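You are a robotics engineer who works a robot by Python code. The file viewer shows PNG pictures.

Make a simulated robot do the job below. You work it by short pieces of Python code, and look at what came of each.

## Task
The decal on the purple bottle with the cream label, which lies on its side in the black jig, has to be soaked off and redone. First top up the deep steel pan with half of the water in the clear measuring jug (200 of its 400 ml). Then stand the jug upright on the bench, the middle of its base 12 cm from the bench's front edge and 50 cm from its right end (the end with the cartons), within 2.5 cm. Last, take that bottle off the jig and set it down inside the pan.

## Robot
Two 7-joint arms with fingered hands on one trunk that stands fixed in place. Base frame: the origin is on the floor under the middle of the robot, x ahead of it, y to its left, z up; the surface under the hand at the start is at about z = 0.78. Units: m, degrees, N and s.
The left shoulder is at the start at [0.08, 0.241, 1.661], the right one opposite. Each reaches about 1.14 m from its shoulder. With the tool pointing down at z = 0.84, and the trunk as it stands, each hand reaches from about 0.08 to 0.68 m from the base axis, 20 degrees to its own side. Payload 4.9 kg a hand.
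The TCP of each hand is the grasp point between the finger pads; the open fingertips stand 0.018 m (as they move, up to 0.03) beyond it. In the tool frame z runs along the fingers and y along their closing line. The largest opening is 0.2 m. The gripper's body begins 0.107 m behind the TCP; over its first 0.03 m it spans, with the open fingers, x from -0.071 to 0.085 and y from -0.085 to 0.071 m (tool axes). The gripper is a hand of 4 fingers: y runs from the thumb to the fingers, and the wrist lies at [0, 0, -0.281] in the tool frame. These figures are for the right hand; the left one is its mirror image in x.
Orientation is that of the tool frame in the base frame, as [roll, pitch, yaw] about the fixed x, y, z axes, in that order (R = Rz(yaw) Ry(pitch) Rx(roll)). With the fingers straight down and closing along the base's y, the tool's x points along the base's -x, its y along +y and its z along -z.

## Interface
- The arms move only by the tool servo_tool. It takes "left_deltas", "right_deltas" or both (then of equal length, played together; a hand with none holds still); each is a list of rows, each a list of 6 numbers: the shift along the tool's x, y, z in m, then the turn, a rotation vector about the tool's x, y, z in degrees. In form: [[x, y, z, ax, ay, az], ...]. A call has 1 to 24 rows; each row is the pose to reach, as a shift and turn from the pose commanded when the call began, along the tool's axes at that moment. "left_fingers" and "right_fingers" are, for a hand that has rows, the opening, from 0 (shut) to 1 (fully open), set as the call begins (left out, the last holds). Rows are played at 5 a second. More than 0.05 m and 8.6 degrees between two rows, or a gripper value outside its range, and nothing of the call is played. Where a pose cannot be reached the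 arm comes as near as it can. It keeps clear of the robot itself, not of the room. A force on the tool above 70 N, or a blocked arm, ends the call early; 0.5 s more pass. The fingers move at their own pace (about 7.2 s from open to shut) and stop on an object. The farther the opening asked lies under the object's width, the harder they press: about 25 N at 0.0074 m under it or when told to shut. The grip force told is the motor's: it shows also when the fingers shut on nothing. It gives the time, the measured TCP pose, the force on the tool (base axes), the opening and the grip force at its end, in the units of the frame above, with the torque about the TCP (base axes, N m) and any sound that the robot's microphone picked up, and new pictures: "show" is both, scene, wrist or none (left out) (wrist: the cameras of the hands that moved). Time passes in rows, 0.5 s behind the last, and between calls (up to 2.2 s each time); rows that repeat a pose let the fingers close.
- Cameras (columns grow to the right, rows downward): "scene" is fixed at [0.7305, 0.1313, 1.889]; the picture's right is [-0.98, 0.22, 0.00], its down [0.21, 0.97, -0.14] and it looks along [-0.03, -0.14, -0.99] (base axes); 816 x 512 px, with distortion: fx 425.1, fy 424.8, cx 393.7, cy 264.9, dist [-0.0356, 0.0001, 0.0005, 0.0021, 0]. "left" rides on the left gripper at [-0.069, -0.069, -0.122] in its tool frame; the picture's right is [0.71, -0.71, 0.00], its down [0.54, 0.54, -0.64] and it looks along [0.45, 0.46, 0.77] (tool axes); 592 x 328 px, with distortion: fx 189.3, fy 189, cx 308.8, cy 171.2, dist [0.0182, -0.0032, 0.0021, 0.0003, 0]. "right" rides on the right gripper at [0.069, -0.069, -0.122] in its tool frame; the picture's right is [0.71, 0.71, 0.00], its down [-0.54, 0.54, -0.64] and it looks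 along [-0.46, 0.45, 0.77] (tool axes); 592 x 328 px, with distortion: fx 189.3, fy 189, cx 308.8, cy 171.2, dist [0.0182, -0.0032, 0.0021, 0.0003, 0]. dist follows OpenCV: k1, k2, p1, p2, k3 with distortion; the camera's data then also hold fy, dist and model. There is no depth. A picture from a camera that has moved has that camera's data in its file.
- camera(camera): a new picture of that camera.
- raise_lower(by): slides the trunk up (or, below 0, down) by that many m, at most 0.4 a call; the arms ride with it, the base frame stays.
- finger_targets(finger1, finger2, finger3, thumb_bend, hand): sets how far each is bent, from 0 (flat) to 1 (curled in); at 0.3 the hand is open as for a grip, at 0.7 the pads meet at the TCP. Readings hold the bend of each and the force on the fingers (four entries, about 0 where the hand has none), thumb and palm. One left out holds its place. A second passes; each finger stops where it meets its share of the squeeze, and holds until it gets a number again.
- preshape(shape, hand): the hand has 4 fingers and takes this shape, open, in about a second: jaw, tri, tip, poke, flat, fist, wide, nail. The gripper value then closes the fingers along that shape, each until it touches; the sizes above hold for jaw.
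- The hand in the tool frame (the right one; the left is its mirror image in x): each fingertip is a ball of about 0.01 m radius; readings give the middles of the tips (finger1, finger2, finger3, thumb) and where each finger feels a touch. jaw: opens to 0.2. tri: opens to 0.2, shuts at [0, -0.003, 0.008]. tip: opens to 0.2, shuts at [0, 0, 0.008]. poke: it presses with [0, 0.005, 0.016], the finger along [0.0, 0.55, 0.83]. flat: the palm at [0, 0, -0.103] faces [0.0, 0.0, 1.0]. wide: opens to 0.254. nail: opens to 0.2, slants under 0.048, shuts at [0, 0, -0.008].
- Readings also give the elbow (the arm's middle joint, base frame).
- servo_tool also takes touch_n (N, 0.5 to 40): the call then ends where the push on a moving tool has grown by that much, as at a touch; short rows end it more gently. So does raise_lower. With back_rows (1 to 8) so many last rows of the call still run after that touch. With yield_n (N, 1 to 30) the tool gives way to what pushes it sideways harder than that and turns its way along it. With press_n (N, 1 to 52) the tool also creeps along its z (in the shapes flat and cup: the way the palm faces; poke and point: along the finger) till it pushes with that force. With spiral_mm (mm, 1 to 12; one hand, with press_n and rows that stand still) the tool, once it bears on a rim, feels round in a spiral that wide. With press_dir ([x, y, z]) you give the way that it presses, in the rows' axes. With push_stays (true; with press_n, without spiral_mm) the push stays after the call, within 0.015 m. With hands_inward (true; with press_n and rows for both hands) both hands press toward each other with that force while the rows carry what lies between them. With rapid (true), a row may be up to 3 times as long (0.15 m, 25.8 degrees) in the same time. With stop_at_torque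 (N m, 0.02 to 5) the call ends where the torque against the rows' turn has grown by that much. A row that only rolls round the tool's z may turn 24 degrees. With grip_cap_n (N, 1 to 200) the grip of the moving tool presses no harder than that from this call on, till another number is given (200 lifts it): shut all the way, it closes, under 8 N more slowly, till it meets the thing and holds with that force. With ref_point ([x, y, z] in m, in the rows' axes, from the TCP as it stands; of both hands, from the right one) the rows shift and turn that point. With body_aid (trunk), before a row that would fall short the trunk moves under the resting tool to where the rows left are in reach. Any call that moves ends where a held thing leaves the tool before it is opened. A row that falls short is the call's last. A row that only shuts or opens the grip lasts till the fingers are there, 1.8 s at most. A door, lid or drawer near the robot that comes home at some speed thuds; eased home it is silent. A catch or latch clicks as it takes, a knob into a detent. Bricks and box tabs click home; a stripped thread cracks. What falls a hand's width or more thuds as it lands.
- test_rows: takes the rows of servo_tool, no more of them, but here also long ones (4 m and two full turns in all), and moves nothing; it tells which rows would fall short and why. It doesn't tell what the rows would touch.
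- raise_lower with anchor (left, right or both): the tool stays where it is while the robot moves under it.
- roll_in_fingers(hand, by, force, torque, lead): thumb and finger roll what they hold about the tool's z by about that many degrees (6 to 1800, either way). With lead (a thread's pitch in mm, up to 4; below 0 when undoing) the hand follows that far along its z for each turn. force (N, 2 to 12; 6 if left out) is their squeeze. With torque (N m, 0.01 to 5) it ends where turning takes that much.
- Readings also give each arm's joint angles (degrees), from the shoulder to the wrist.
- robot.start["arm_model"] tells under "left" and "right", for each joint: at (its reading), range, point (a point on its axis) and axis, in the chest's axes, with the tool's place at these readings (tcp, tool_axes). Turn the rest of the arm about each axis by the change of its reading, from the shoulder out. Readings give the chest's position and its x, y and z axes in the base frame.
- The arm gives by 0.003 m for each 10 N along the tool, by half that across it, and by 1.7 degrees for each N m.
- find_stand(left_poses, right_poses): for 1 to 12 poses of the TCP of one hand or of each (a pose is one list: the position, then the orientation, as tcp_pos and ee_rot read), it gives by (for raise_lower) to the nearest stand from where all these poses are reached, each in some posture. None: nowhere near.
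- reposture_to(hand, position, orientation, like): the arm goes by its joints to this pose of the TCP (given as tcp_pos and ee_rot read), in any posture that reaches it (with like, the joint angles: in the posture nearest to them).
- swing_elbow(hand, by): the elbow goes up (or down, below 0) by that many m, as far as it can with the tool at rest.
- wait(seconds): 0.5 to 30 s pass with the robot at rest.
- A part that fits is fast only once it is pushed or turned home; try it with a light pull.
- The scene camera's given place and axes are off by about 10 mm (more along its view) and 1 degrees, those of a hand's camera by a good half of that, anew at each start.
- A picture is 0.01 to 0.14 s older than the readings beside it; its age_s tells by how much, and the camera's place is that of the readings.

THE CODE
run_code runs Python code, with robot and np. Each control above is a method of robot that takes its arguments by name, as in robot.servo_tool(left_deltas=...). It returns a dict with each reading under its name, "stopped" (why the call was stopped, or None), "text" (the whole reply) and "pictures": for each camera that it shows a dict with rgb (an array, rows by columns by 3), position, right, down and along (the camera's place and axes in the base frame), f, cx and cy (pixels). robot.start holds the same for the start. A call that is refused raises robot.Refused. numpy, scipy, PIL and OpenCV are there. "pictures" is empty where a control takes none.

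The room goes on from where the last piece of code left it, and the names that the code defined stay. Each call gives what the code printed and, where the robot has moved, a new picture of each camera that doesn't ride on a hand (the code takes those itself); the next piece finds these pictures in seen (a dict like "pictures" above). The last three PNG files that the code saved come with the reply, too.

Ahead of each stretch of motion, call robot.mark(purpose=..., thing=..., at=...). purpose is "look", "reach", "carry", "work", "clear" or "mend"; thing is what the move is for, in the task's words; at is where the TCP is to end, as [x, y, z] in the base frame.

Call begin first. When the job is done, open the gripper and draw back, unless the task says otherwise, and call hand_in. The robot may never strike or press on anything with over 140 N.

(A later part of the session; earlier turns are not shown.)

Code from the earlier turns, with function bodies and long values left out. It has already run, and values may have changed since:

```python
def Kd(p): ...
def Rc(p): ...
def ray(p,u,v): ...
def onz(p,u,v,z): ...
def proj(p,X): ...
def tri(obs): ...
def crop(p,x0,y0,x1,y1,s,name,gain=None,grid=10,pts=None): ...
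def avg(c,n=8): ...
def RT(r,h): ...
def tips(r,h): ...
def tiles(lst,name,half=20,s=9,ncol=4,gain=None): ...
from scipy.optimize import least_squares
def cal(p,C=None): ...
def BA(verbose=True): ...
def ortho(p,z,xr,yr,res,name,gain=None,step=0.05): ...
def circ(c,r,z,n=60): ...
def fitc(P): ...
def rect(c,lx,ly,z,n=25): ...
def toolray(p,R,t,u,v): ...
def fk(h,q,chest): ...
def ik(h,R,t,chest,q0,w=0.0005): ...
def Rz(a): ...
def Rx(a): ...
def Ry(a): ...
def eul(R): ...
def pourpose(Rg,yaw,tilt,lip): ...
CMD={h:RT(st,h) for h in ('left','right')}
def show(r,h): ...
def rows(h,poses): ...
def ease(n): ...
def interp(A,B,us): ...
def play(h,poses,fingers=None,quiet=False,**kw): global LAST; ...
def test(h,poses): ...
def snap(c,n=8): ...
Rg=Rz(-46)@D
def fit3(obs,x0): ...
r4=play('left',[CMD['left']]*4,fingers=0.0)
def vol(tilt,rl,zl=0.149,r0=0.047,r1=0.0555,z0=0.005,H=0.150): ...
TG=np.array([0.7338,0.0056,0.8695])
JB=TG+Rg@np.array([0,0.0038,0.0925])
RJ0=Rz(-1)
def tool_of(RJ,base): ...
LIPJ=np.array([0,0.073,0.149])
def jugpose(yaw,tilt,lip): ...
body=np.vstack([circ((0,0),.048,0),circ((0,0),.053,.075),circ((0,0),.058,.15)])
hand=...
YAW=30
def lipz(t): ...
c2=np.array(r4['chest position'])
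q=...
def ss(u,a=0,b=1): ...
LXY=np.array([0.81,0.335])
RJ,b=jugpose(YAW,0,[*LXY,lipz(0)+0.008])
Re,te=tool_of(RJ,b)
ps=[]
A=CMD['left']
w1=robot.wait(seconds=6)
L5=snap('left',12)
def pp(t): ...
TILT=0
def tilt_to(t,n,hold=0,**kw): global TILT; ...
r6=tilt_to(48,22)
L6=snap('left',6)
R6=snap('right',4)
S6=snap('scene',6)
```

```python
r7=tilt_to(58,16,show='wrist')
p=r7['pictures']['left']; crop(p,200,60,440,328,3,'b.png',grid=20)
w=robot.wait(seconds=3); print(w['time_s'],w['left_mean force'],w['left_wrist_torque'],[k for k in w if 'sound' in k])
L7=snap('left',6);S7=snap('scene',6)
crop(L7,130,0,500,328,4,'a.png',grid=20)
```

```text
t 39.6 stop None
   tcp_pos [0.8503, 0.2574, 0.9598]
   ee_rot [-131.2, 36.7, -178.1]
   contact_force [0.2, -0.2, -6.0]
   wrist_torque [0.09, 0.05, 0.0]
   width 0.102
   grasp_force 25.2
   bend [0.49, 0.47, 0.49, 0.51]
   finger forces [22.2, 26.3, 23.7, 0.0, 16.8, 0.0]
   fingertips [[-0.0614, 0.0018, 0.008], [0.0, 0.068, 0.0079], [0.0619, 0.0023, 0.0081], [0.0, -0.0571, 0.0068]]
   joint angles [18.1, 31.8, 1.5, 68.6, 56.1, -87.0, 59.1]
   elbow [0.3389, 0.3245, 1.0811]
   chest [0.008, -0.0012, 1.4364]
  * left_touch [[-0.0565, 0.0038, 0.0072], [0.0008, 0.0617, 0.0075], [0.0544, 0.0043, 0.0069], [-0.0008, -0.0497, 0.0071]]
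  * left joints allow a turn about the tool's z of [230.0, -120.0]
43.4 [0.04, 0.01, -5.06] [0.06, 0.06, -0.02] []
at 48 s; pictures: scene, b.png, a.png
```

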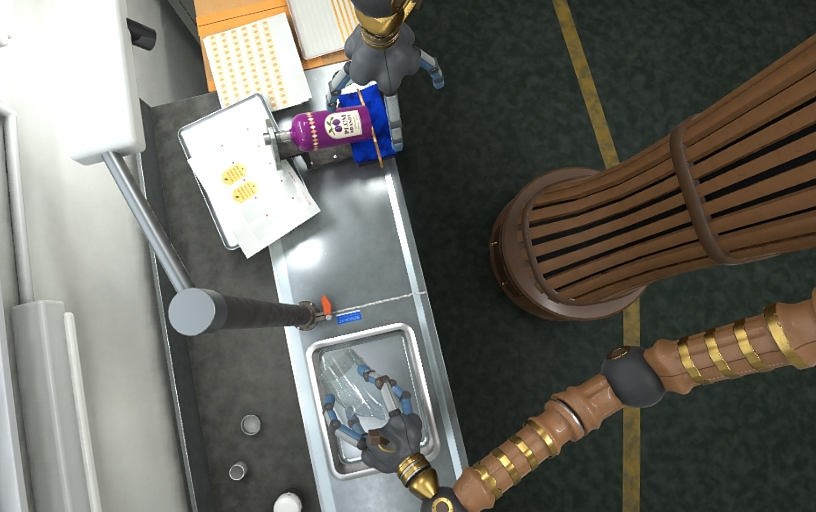

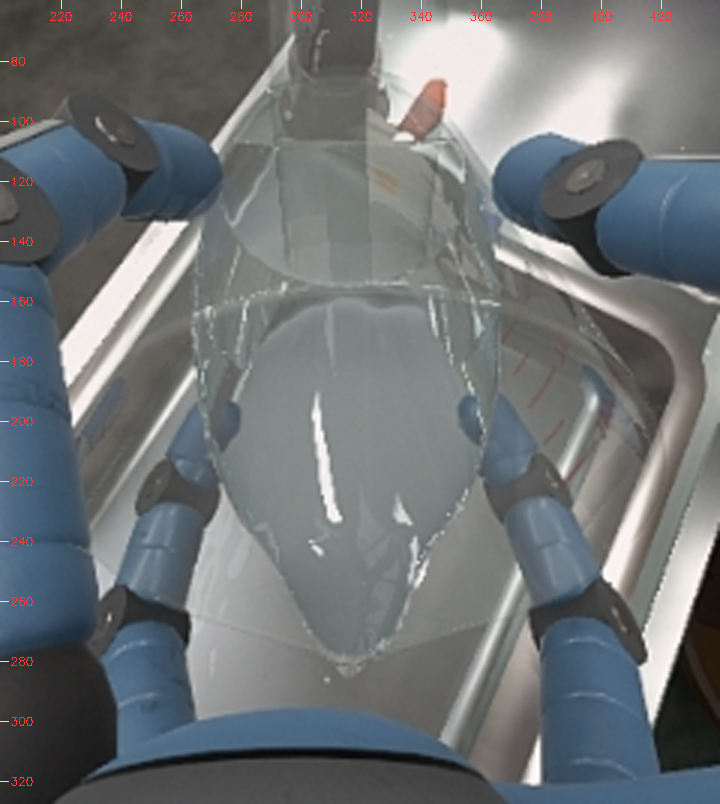

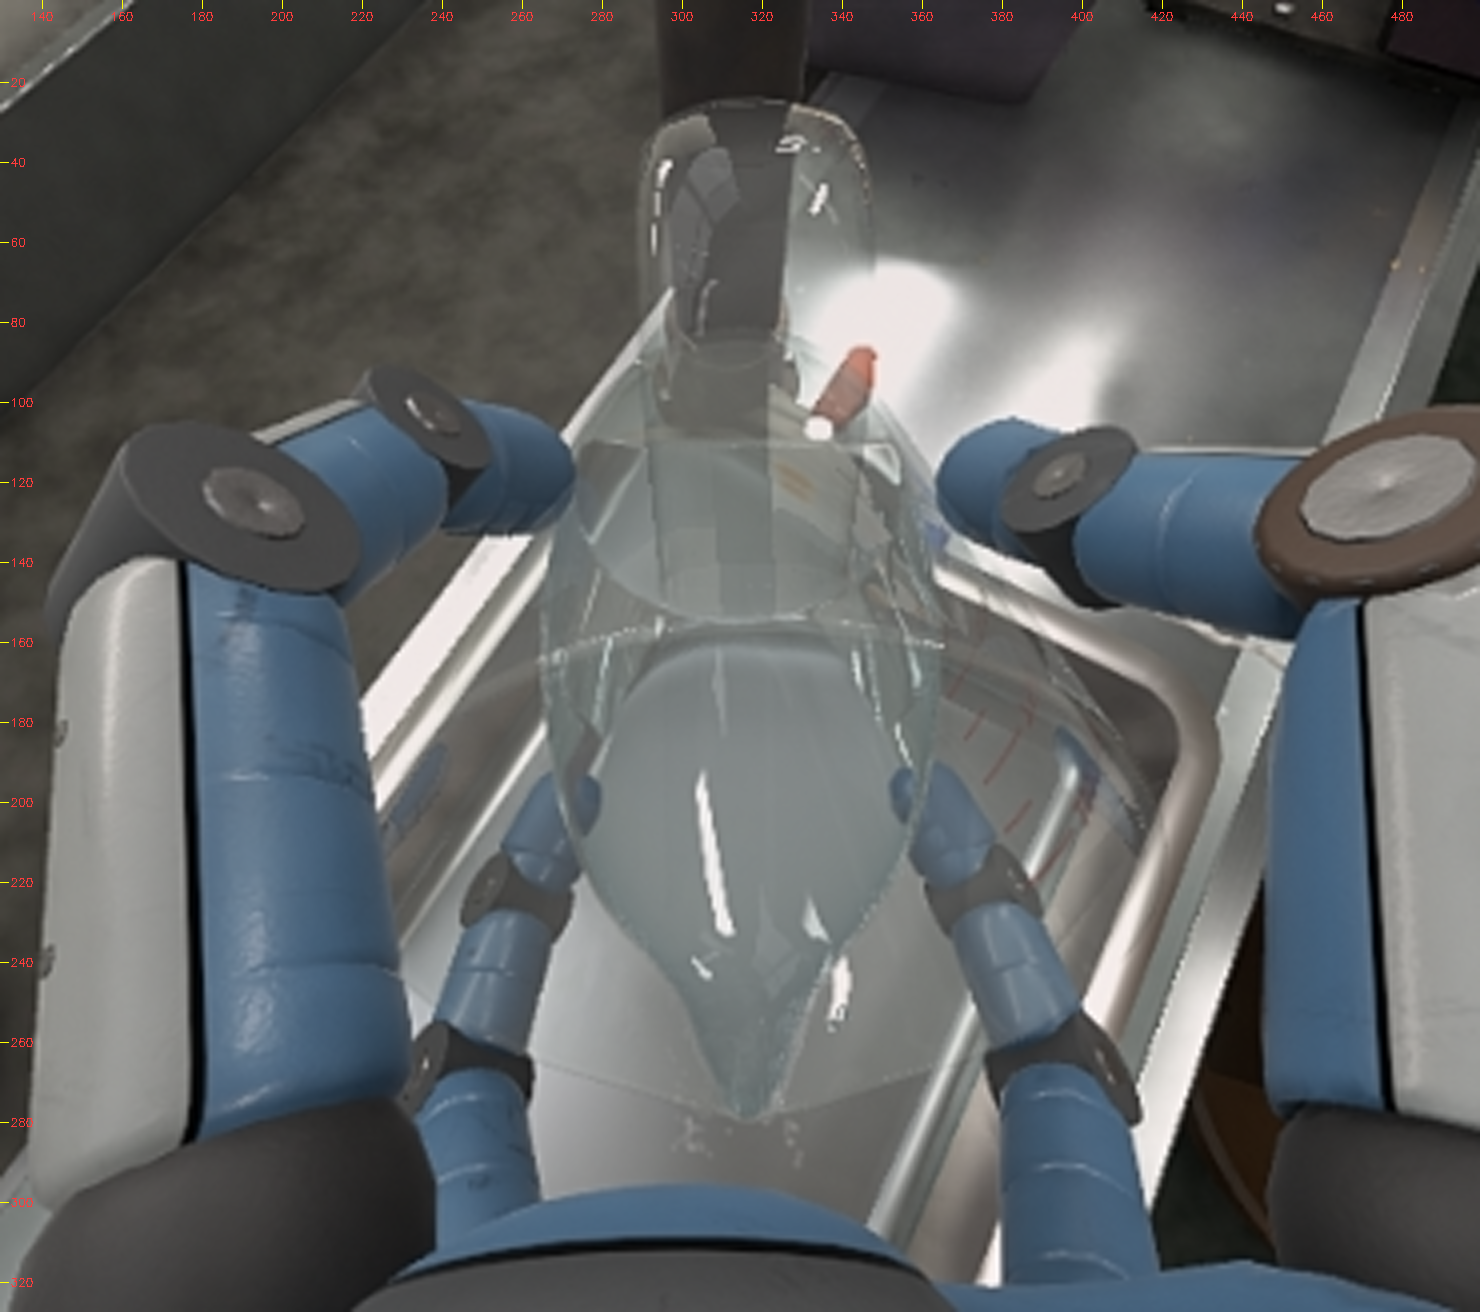

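```python
La=snap('left',1)
r8=tilt_to(61.5,8,quiet=True); print(r8['time_s'],r8['stopped'])
for i in range(3):
    w=robot.wait(seconds=2.5); print(w['time_s'],w['left_mean force'],w['left_wrist_torque'],w['right_mean force'])
L8=snap('left',1); w8=w
crop(La,220,60,420,310,5,'a.png',grid=10)
crop(L8,220,60,420,310,5,'b.png',grid=10)
```

```text
53.5 None
56.2 [0.0, -0.06, -4.58] [0.09, 0.06, 0.01] [-0.02, -0.01, 0.18]
59.0 [0.02, 0.06, -4.23] [0.08, 0.06, 0.0] [-0.16, -0.09, 0.01]
61.7 [-0.1, -0.03, -4.1] [0.12, 0.04, -0.03] [-0.07, -0.04, -0.03]
at 62 s; pictures: scene, a.png, b.png
```

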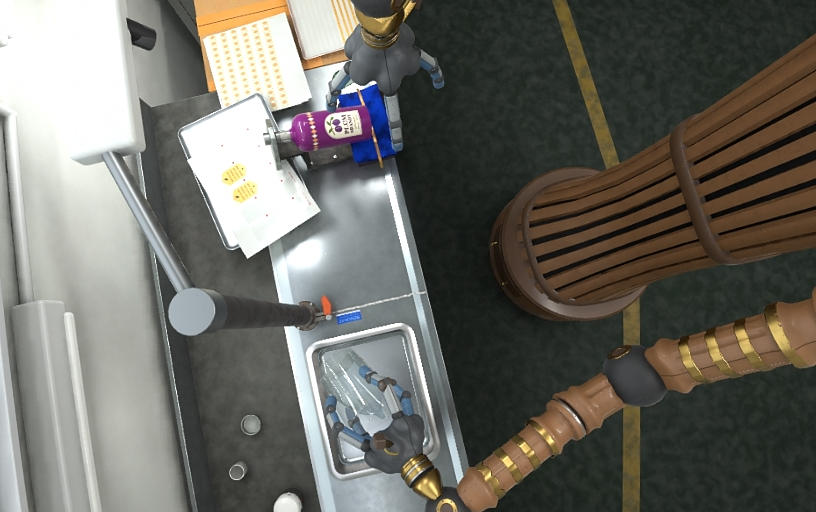

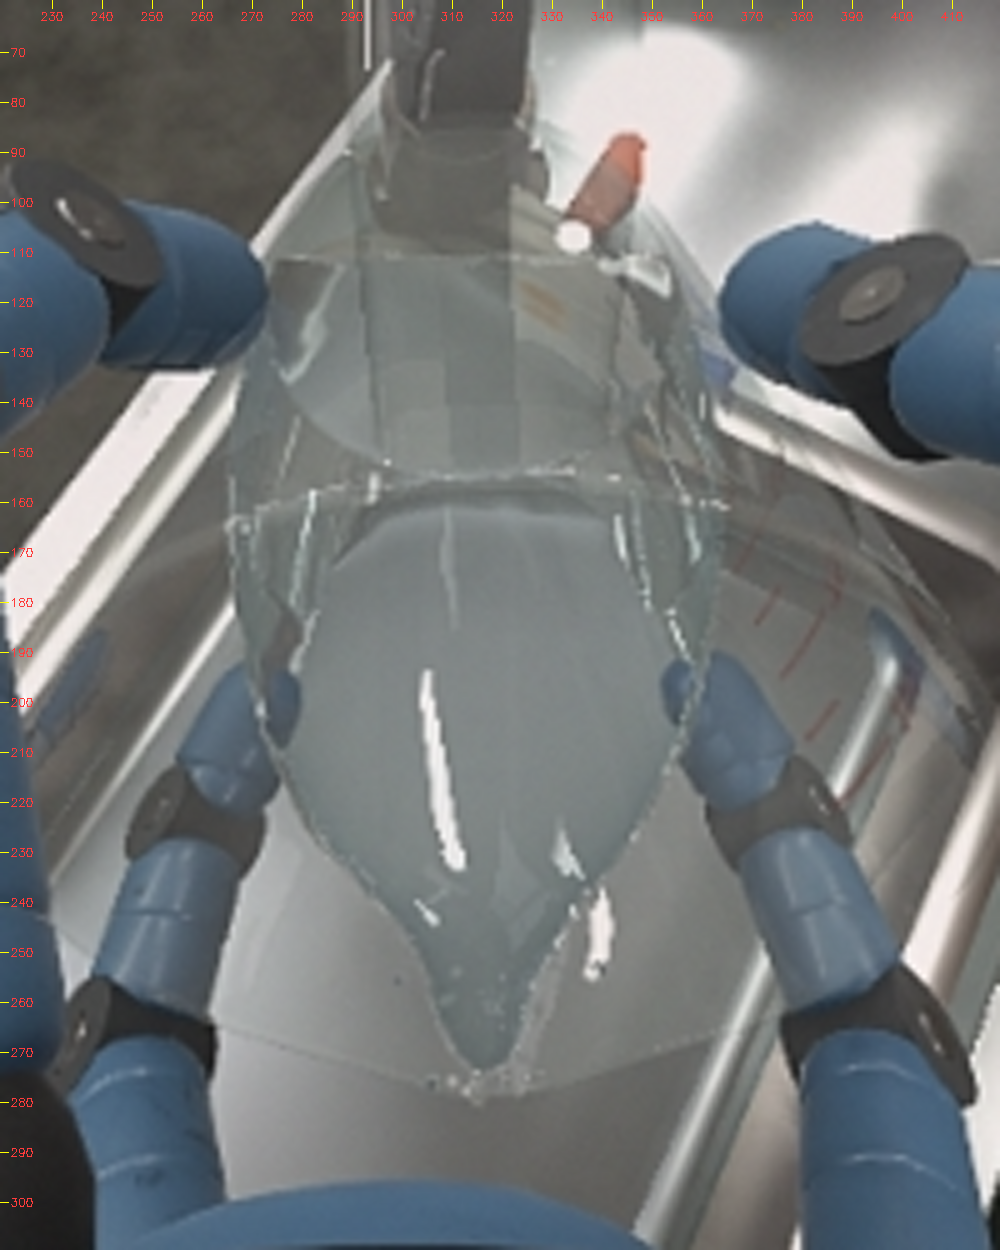

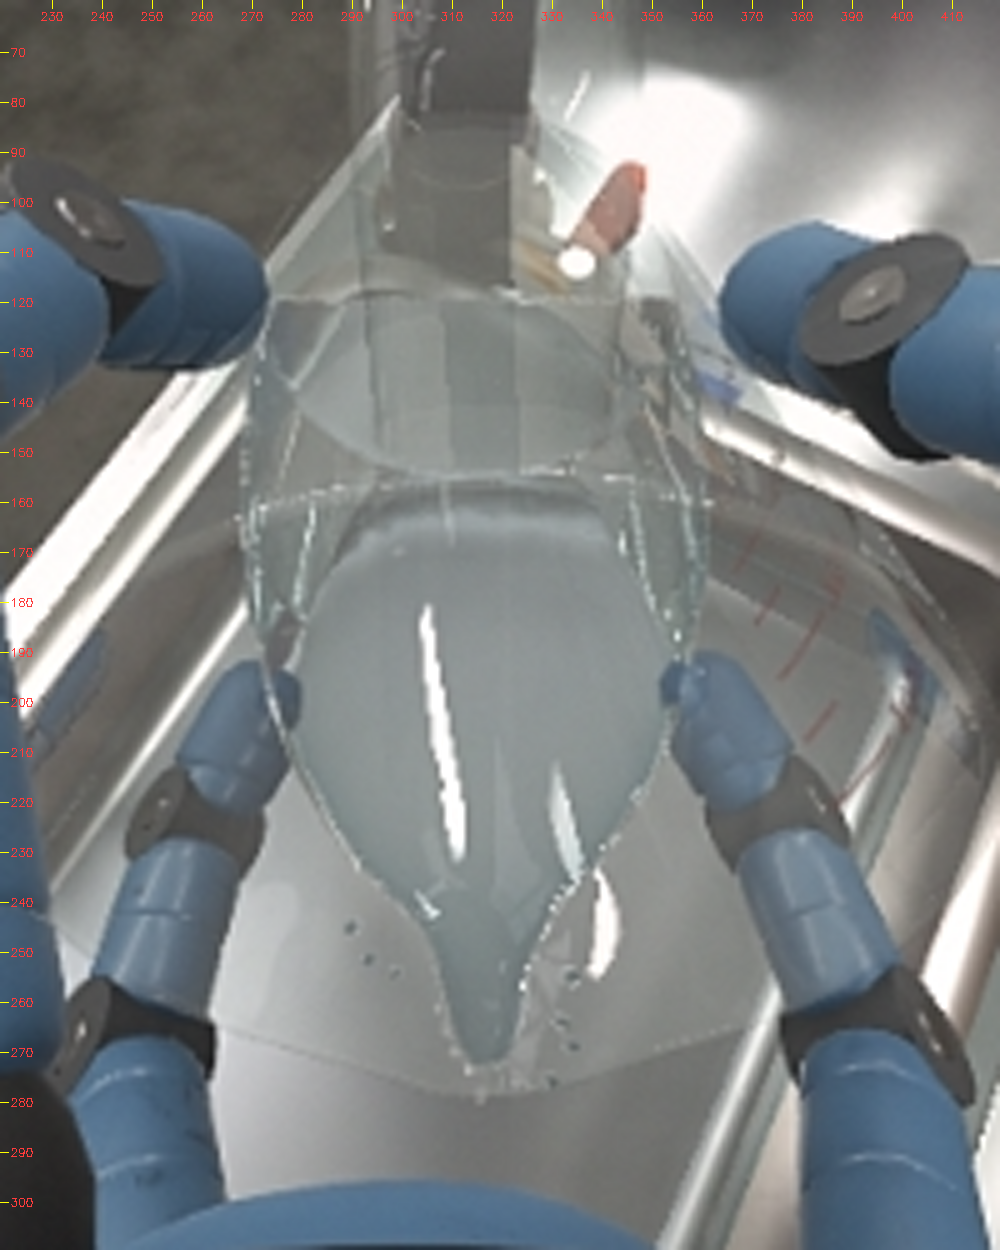

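```python
r0_,r1_,z0_,H_=0.047,0.0555,0.005,0.150
def rin(z): return r0_+(r1_-r0_)*(z-z0_)/(H_-z0_)
def jugframe(r,x):
    R,t=RT(r,'left'); RJ=R@Rg.T@RJ0; c=t+R@np.array([0,0.0038,0.008])+RJ@x[:3]
    RJ=RJ@Rx(-x[3])@Ry(x[4]); return RJ,c-RJ@[0,0,0.0845]
def inj(p,r,x,u,v):
    RJ,b=jugframe(r,x); q=cal(p); return RJ.T@(q['position']-b),RJ.T@ray(q,u,v),RJ[2]
def volp(n,h):
    z=np.linspace(z0_,H_,600); r=rin(z); y=(n[2]*z-h)/max(np.hypot(n[0],n[1]),1e-4); c=np.clip(y/r,-1,1)
    return (r*r*(np.arccos(c)-c*np.sqrt(1-c*c))).mean()*(H_-z0_)*1e6
OB=[(L6,r6,[(316,231.5),(263.8,160),(366.7,161),(278,209),(356.5,203),(291,222.5),(345,219),(266,178)],[]),
(La,r7,[(265.7,160),(364.7,161),(272,202),(356,208),(284,225),(346,226)],[(315,111.3)]),
(L8,w8,[(268,160),(361.5,161),(275,202),(354.5,204),(291,232),(347.5,218),(271,136)],[(315,118.8)])]
RIM=[(315,155.3),(280,159.3),(360,160)]
def fitpour(OB):
    def f(y):
        x=y[:5]; o=[x[0]/.002,(x[1]-.0015)/.002,x[2]/.001,x[3]/2,x[4]/2]
        for (p,r,w_,bl),h in zip(OB,y[5:]):
            for u,v in w_:
                c,d,n=inj(p,r,x,u,v); X=c+d*(h-n@c)/(n@d); o.append((np.hypot(*X[:2])-rin(X[2]))/0.0005)
            for u,v in bl:
                c,d,n=inj(p,r,x,u,v); X=c+d*(h-n@c)/(n@d); o.append((X[2]-z0_)/0.001)
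        p,r=OB[-1][:2]
        for u,v in RIM:
            c,d,n=inj(p,r,x,u,v); X=c+d*(H_-c[2])/d[2]; o.append((np.hypot(*X[:2])-0.0563)/.001)
        c,d,n=inj(p,r,x,315,154.5); X=c+d*(z0_-c[2])/d[2]; o.append((np.hypot(*X[:2])-0.046)/.002)
        return o
    so=least_squares(f,np.r_[np.zeros(5),[0.02]*len(OB)],x_scale=[.001]*3+[1,1]+[.001]*len(OB))
    print(so.x.round(4),so.fun.round(1))
    for (p,r,_,_),h in zip(OB,so.x[5:]):
        n=jugframe(r,so.x[:5])[0][2]; print(round(np.degrees(np.arccos(n[2])),1),round(volp(n,h)))
    return so.x
print(volp(np.array([0,0.01,1]),0.059))
xx=fitpour(OB)
```

```text
400.72567949342204
[ 0.0018  0.0016  0.0028 -1.0776  0.6542  0.0384  0.0218  0.0142] [ 0.9  0.1  2.8 -0.5  0.3 -0.5  0.8  0.   0.1  0.4 -0.7  0.5 -0.1  1.5
  2.3  0.3  0.5 -1.  -0.3  2.2  1.9  0.7  0.7  0.4  0.9 -0.7 -0.6  3.4
  0.3  0.6  0.5 -3.2]
46.7 390
57.0 301
60.4 251
at 62 s; pictures: none, as the robot has not moved
```

```python
Lb=snap('left',1)
r9=tilt_to(64.4,7,quiet=True); print(r9['time_s'],r9['stopped'])
for s_ in (4,5):
    w=robot.wait(seconds=s_); print(w['time_s'],w['left_mean force'],w['left_wrist_torque'],w['right_mean force'])
L9=snap('left',1); w9=w
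crop(Lb,220,60,420,310,5,'a.png',grid=10)
crop(L9,220,60,420,310,5,'b.png',grid=10)
```

```text
66.8 None
71.1 [-0.03, -0.09, -3.82] [0.11, 0.07, 0.02] [-0.1, -0.09, -0.07]
76.3 [0.03, -0.06, -3.64] [0.06, 0.05, 0.01] [-0.03, -0.03, 0.0]
at 77 s; pictures: scene, a.png, b.png
```

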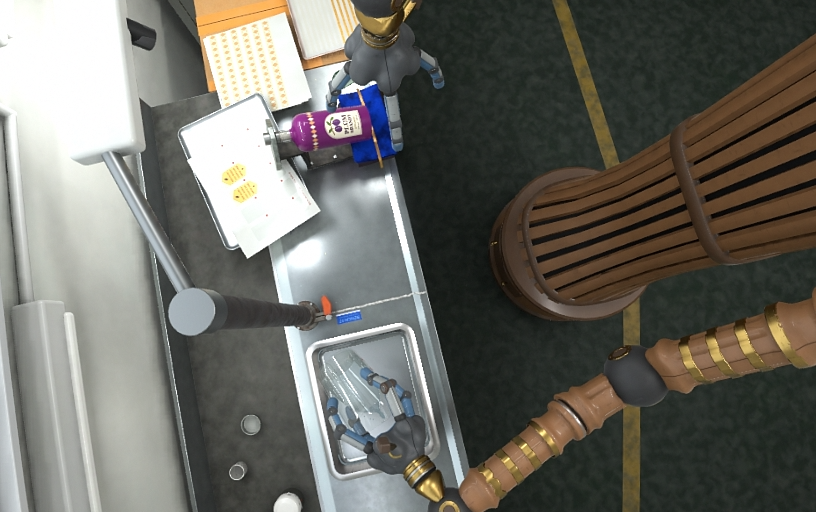

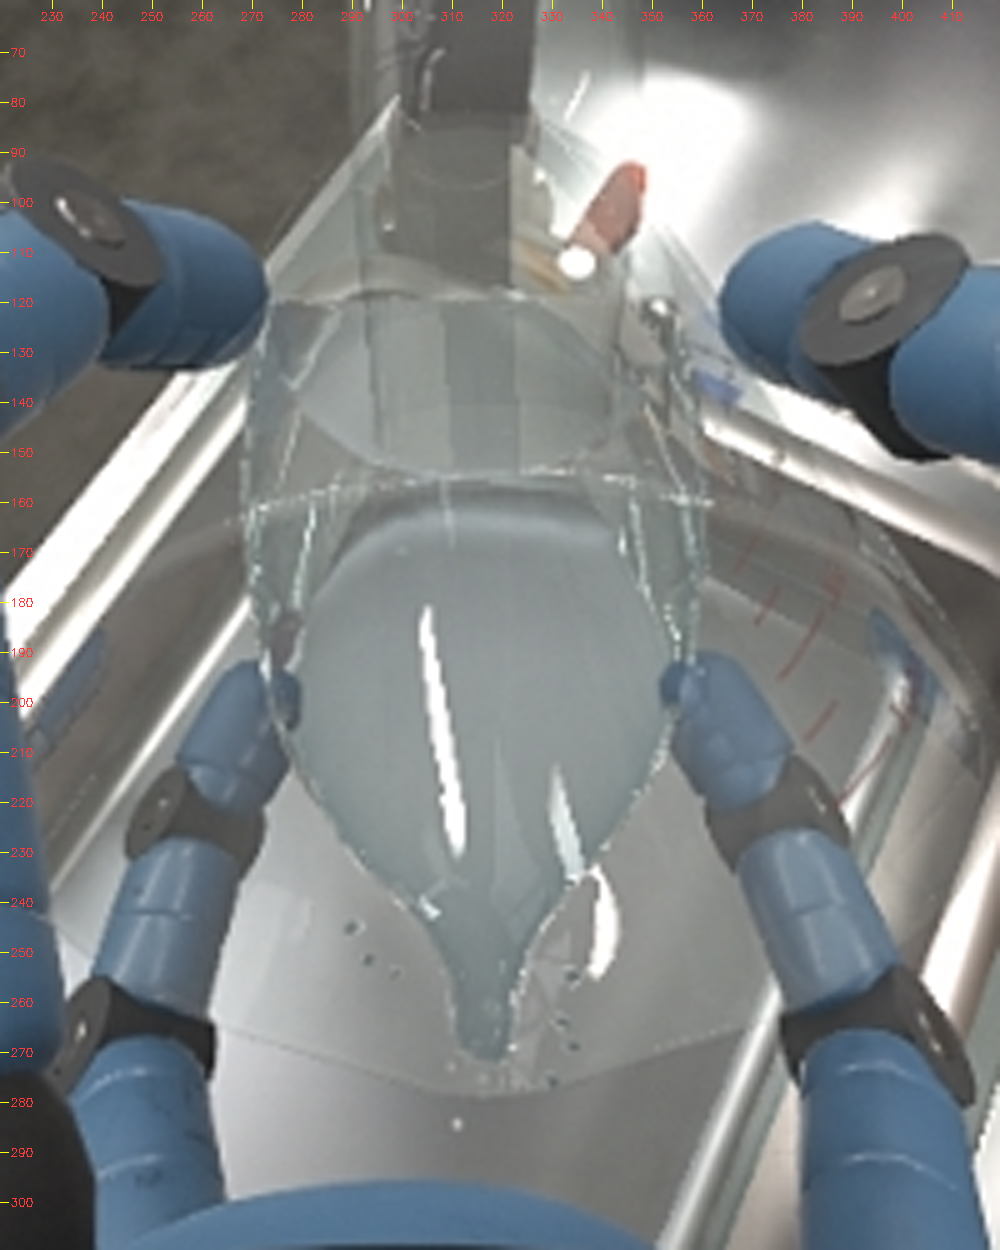

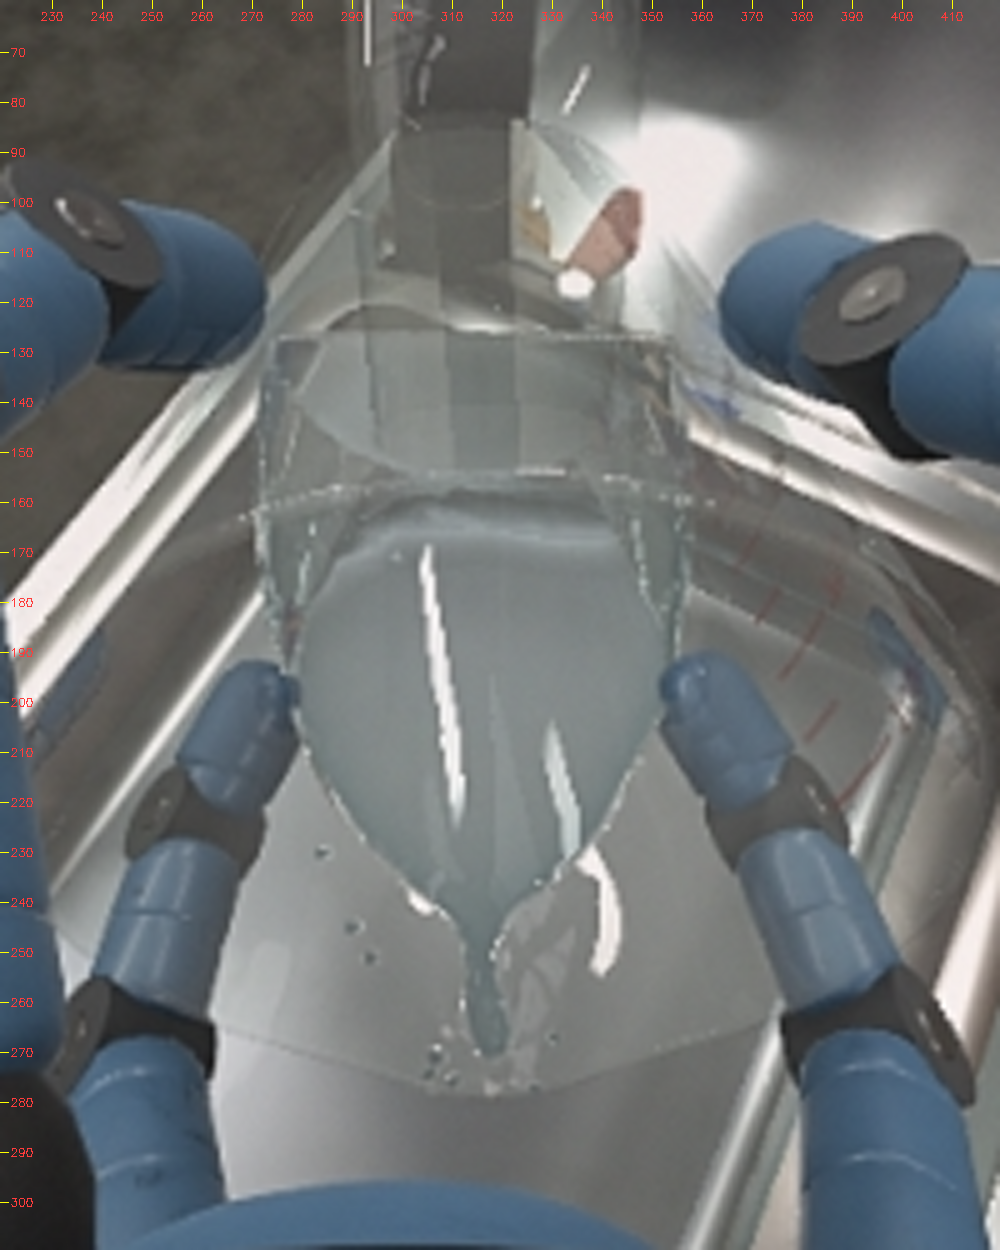

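```python
OB.append((L9,w9,[(271.3,165),(358,161),(279,205),(351,204),(287,222),(343,222),(271.7,140)],[(315,126)]))
xx=fitpour(OB)
v=volp(jugframe(w9,xx[:5])[0][2],xx[-1])
if v<212:
    robot.mark(purpose='work',thing='clear measuring jug: right it after the pour',at=[float(x) for x in pp(0)[1]])
    r10=tilt_to(0,24)
    L10=snap('left',6); S10=snap('scene',8); R10=snap('right',8)
    crop(L10,130,0,500,328,4,'a.png',grid=20)
    ortho(S10,0.78,(0.6,1.3),(-0.7,0.2),0.0007,'b.png')
    ortho(R10,0.78,(0.6,1.3),(-0.7,0.2),0.0007,'c.png')
```

```text
[ 0.0019  0.0024  0.0034 -1.255   0.3907  0.0381  0.0219  0.0142  0.0062] [ 1.   0.4  3.4 -0.6  0.2 -0.6  0.7  0.8 -0.   0.5 -0.8  0.5 -0.2  1.2
  3.  -0.   0.4 -1.3 -0.6  1.1  1.4  1.3  0.3  0.3  0.7 -0.9 -1.   2.3
  0.6 -1.3  1.  -0.3  1.2  0.4  1.   3.   0.4  0.8  0.3 -3.6]
46.5 385
56.9 299
60.2 249
63.0 195
t 82.2 stop None
   tcp_pos [0.8451, 0.2671, 0.9734]
   ee_rot [-179.8, 0.2, 164.9]
   contact_force [0.5, -1.2, -2.5]
   wrist_torque [-0.02, 0.0, -0.01]
   width 0.1013
   grasp_force 25.2
   bend [0.49, 0.47, 0.49, 0.51]
   finger forces [23.8, 25.6, 23.5, 0.0, 12.3, 0.0]
   fingertips [[-0.0618, 0.0031, 0.0087], [0.0, 0.068, 0.0079], [0.0617, 0.0033, 0.0083], [-0.0003, -0.0562, 0.0078]]
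   joint angles [12.8, 48.5, -21.2, 62.4, 16.8, -107.7, 82.0]
   elbow [0.4354, 0.3076, 1.1694]
   chest [0.0086, -0.0015, 1.4354]
  * left_touch [[-0.056, 0.0038, 0.007], [-0.0004, 0.0629, 0.0073], [0.0553, 0.0036, 0.0068], [-0.0012, -0.0503, 0.0069]]
  * left joints allow a turn about the tool's z of [270.0, -100.0]
at 82 s; pictures: scene, a.png, b.png, c.png
```

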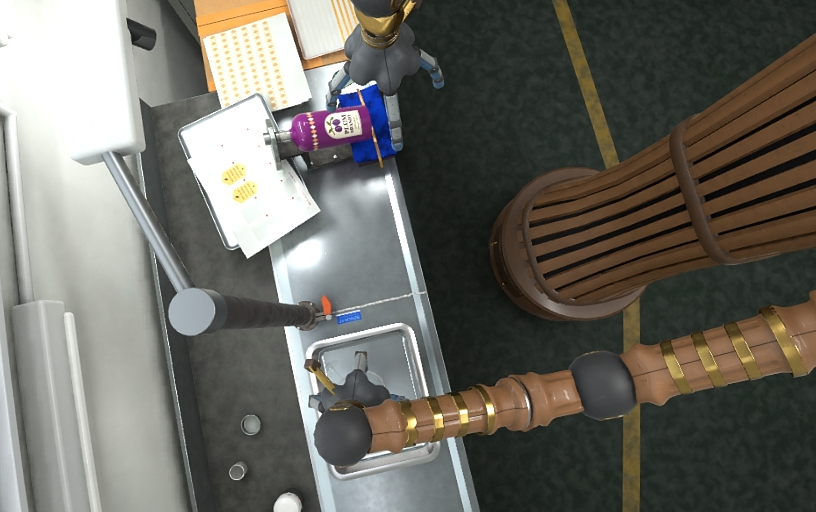

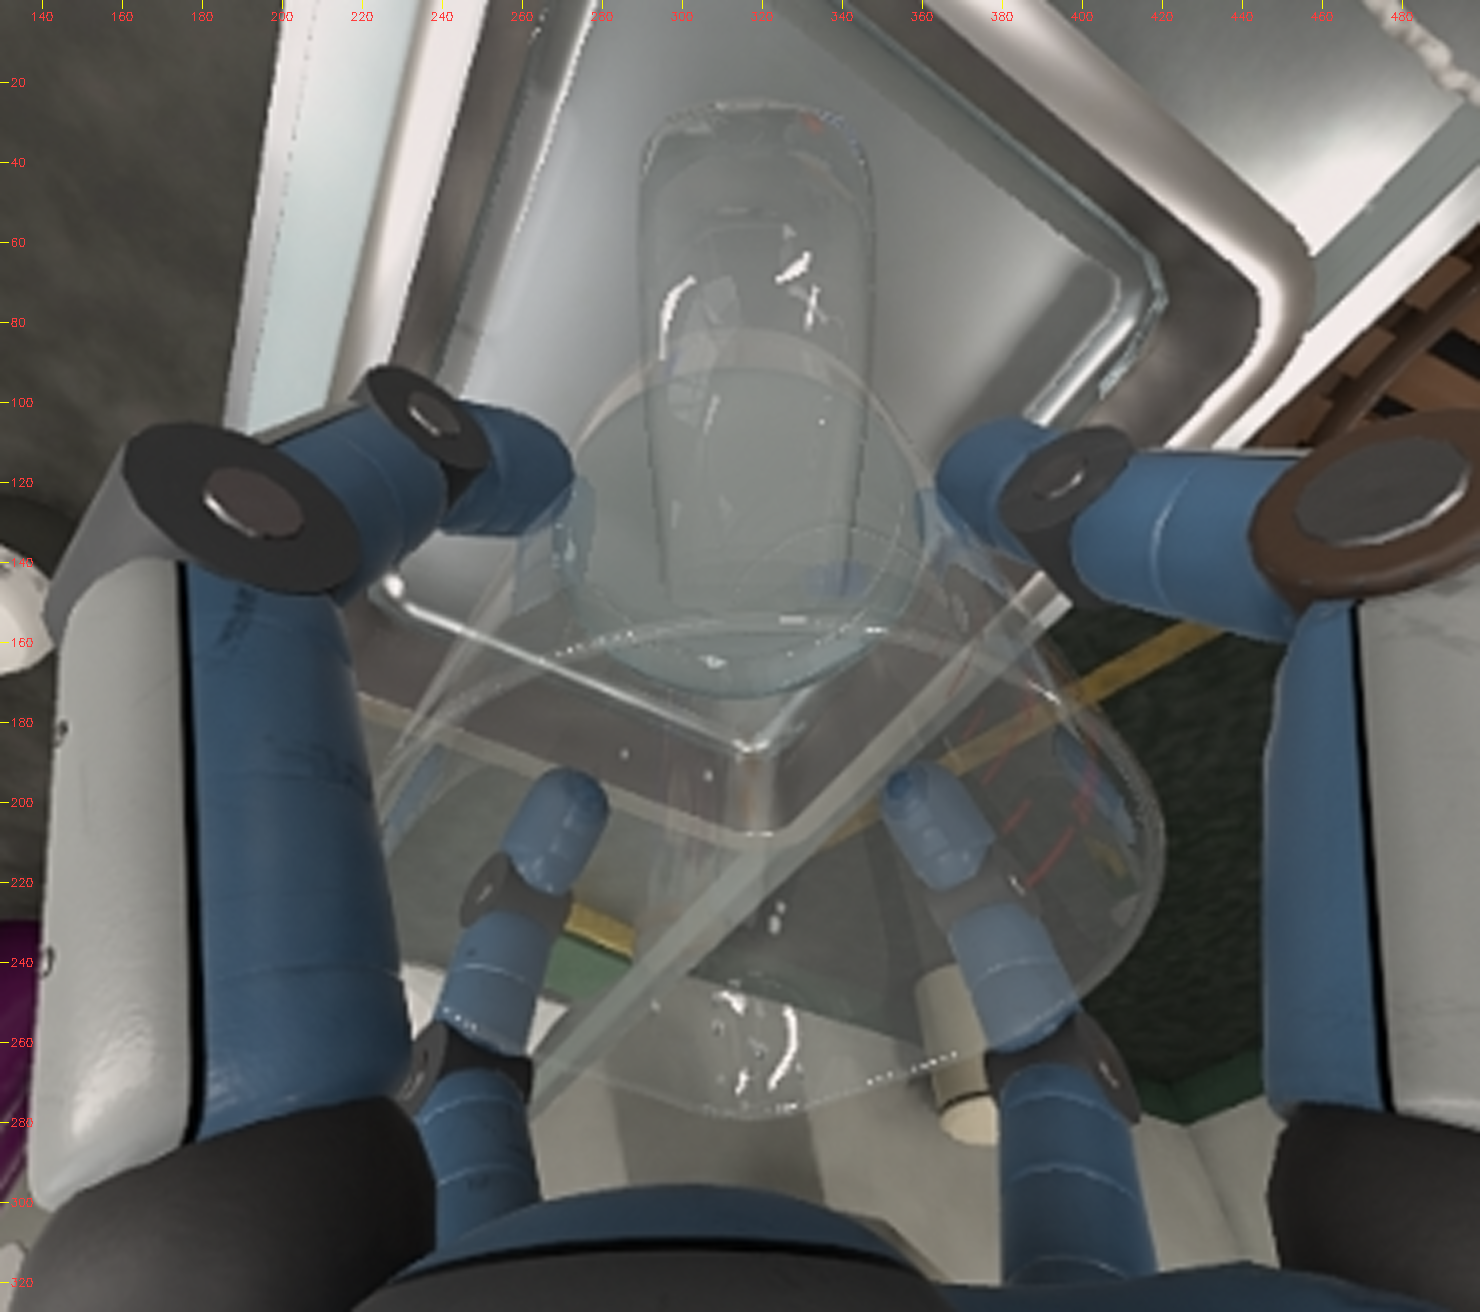

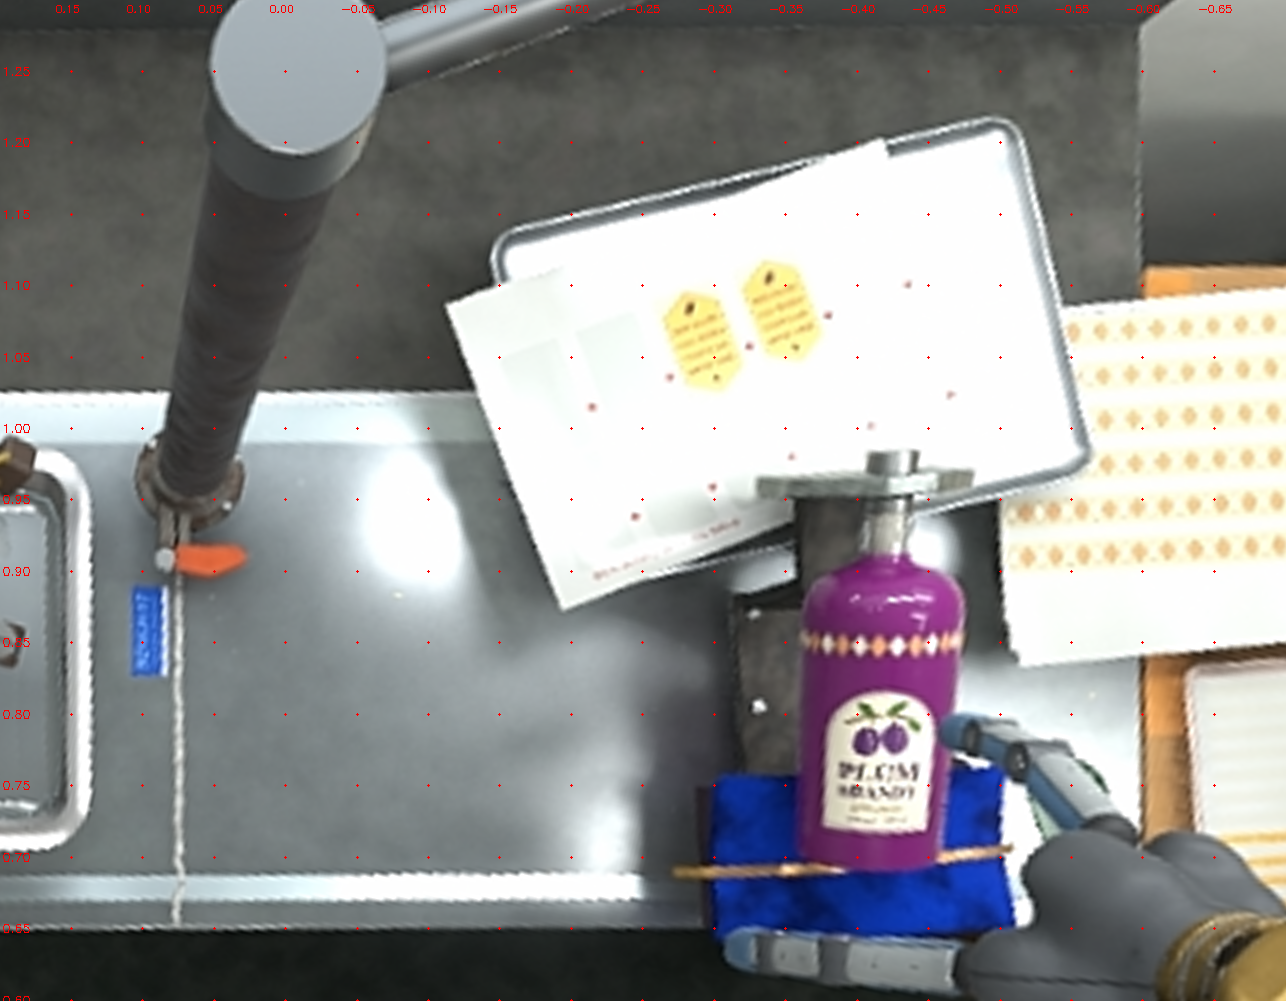

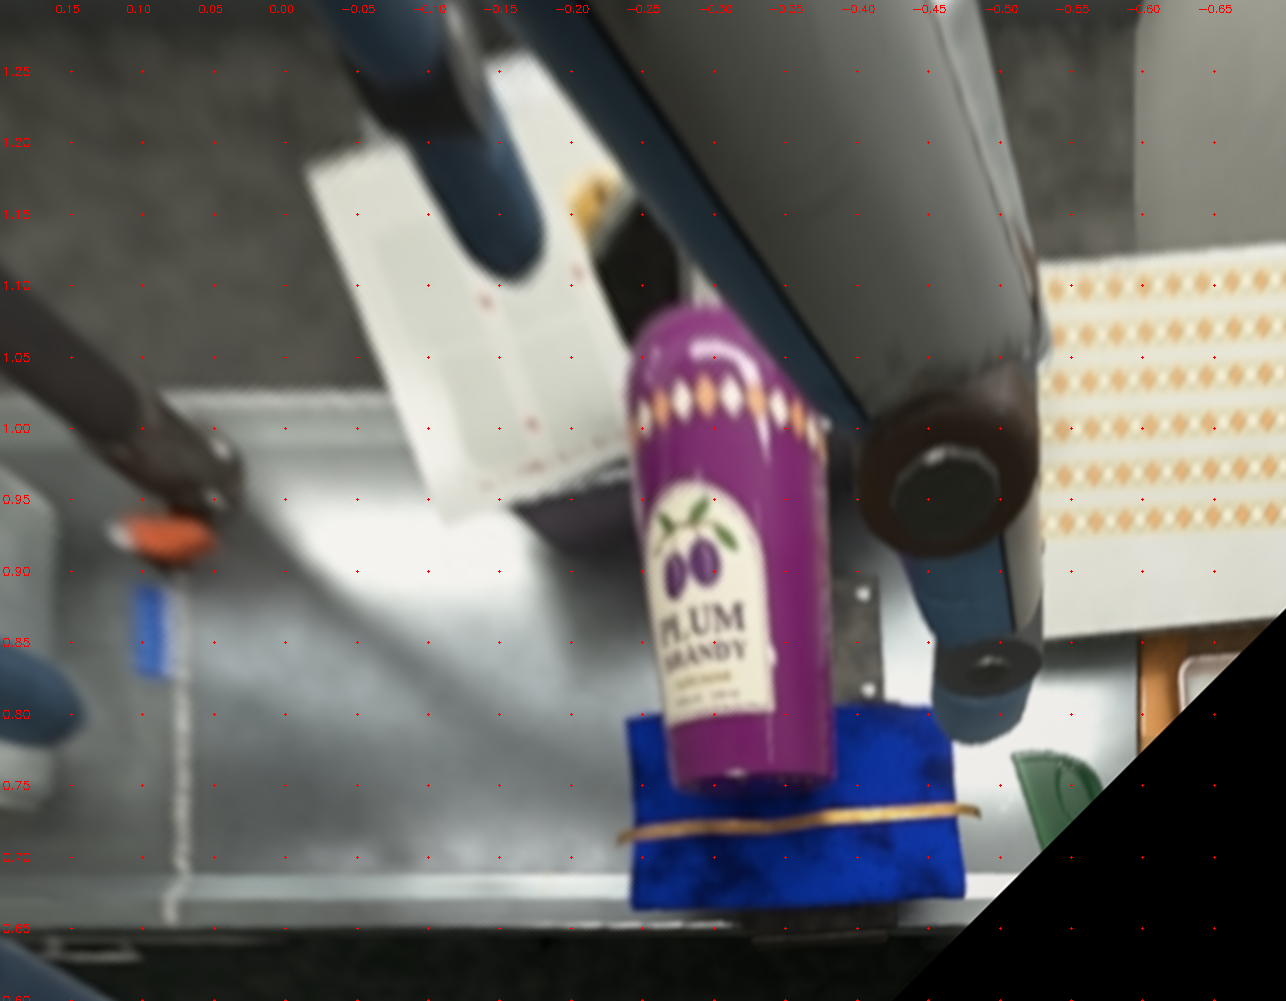

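```python
GOAL=np.array([0.770,-0.099])
off=Rg@np.array([0,0.006,0])
te=np.array([GOAL[0]-off[0]+0.001,GOAL[1]-off[1],0.8695+0.009])
ps=[];A=CMD['left']
for u in np.arange(1,25)/24:
    R=interp(A,(Rg,te),[ss(u,0,.85)])[0][0]
    ps.append((R,A[1]+(te-A[1])*np.array([ss(u,0,.55),ss(u,0,.88),ss(u,.5,1)])))
print(np.array([p[1] for p in ps]).round(3))
tx=robot.test_rows(left_deltas=rows('left',ps))['text'];print(tx)
if tx.startswith('every row'):
    robot.mark(purpose='carry',thing='clear measuring jug',at=[float(te[0]),float(te[1]),0.87])
    r11=play('left',ps)
    if not r11['stopped']:
        r12=play('left',[(Rg,te-[0,0,d]) for d in np.arange(1,9)*0.002],touch_n=3.0)
    L12=snap('left',6); R12=snap('right',6)
    pts=np.vstack([circ(GOAL,0.047,0.777),circ(GOAL,0.049,0.810),circ(GOAL,0.0576,0.927)])
    crop(L12,130,0,500,328,4,'a.png',grid=20,pts=proj(cal(L12),pts))
    crop(R12,260,110,440,280,6,'b.png',grid=20,pts=proj(cal(R12),pts))
```

```text
[[ 0.844  0.266  0.972]
 [ 0.841  0.259  0.972]
 [ 0.835  0.248  0.972]
 [ 0.828  0.233  0.972]
 [ 0.82   0.216  0.972]
 [ 0.811  0.195  0.972]
 [ 0.803  0.173  0.972]
 [ 0.794  0.149  0.972]
 [ 0.786  0.123  0.972]
 [ 0.778  0.097  0.972]
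 [ 0.773  0.071  0.972]
 [ 0.769  0.045  0.972]
 [ 0.767  0.019  0.971]
 [ 0.767 -0.005  0.966]
 [ 0.767 -0.028  0.958]
 [ 0.767 -0.048  0.948]
 [ 0.767 -0.066  0.937]
 [ 0.767 -0.081  0.926]
 [ 0.767 -0.093  0.914]
 [ 0.767 -0.1    0.903]
 [ 0.767 -0.103  0.893]
 [ 0.767 -0.103  0.885]
 [ 0.767 -0.103  0.88 ]
 [ 0.767 -0.103  0.879]]
every row is in reach
left fingertips at the last pose, as now bent (base frame): [[0.81, -0.147, 0.871], [0.814, -0.057, 0.871], [0.725, -0.058, 0.871], [0.724, -0.143, 0.871]]
t 87.8 stop None
   tcp_pos [0.7659, -0.1052, 0.8784]
   ee_rot [-180.0, -0.1, 134.0]
   contact_force [-0.4, 0.6, -3.3]
   wrist_torque [0.0, 0.01, -0.01]
   width 0.1013
   grasp_force 25.4
   bend [0.49, 0.47, 0.49, 0.51]
   finger forces [23.3, 25.7, 24.2, 0.1, 12.6, 0.0]
   fingertips [[-0.0618, 0.0031, 0.0087], [0.0, 0.068, 0.0079], [0.0617, 0.0033, 0.0083], [-0.0003, -0.0562, 0.0078]]
   joint angles [-14.3, 47.7, -28.9, 52.1, 21.0, -95.5, 80.8]
   elbow [0.4186, 0.1332, 1.1603]
   chest [0.0079, -0.0032, 1.4366]
  * left_touch [[-0.0553, 0.0042, 0.0074], [0.0021, 0.0623, 0.0066], [0.0544, 0.0052, 0.008], [-0.001, -0.0497, 0.0058]]
  * left joints allow a turn about the tool's z of [270.0, -100.0]
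t 89.6 stop stopped in row 7 (left hand): the force on the tool changed by as much as was asked; the commanded pose now lies on the row's line, as far along as the tool got
   tcp_pos [0.7654, -0.1038, 0.8699]
   ee_rot [-179.9, -0.1, 134.0]
   contact_force [-1.0, 0.6, -2.9]
   wrist_torque [-0.07, 0.0, -0.01]
   width 0.1014
   grasp_force 24.9
   bend [0.49, 0.47, 0.49, 0.51]
   finger forces [23.3, 26.0, 24.4, 0.0, 12.9, 0.0]
   fingertips [[-0.0618, 0.0031, 0.0087], [0.0, 0.068, 0.0079], [0.0617, 0.0033, 0.0083], [0.0002, -0.0563, 0.0086]]
   joint angles [-14.4, 47.5, -28.8, 51.1, 20.9, -94.4, 80.5]
   elbow [0.4172, 0.1334, 1.161]
   chest [0.0077, -0.0032, 1.4365]
  * left_touch [[-0.0556, 0.0041, 0.007], [0.0013, 0.0618, 0.0072], [0.0551, 0.0043, 0.0072], [-0.0011, -0.0505, 0.0068]]
  * left joints allow a turn about the tool's z of [260.0, -100.0]
  * stopped in row 7 (left hand) the force on the tool changed by as much as was asked; the commanded pose now lies on the row's line, as far along as the tool got
at 90 s; pictures: scene, a.png, b.png
```

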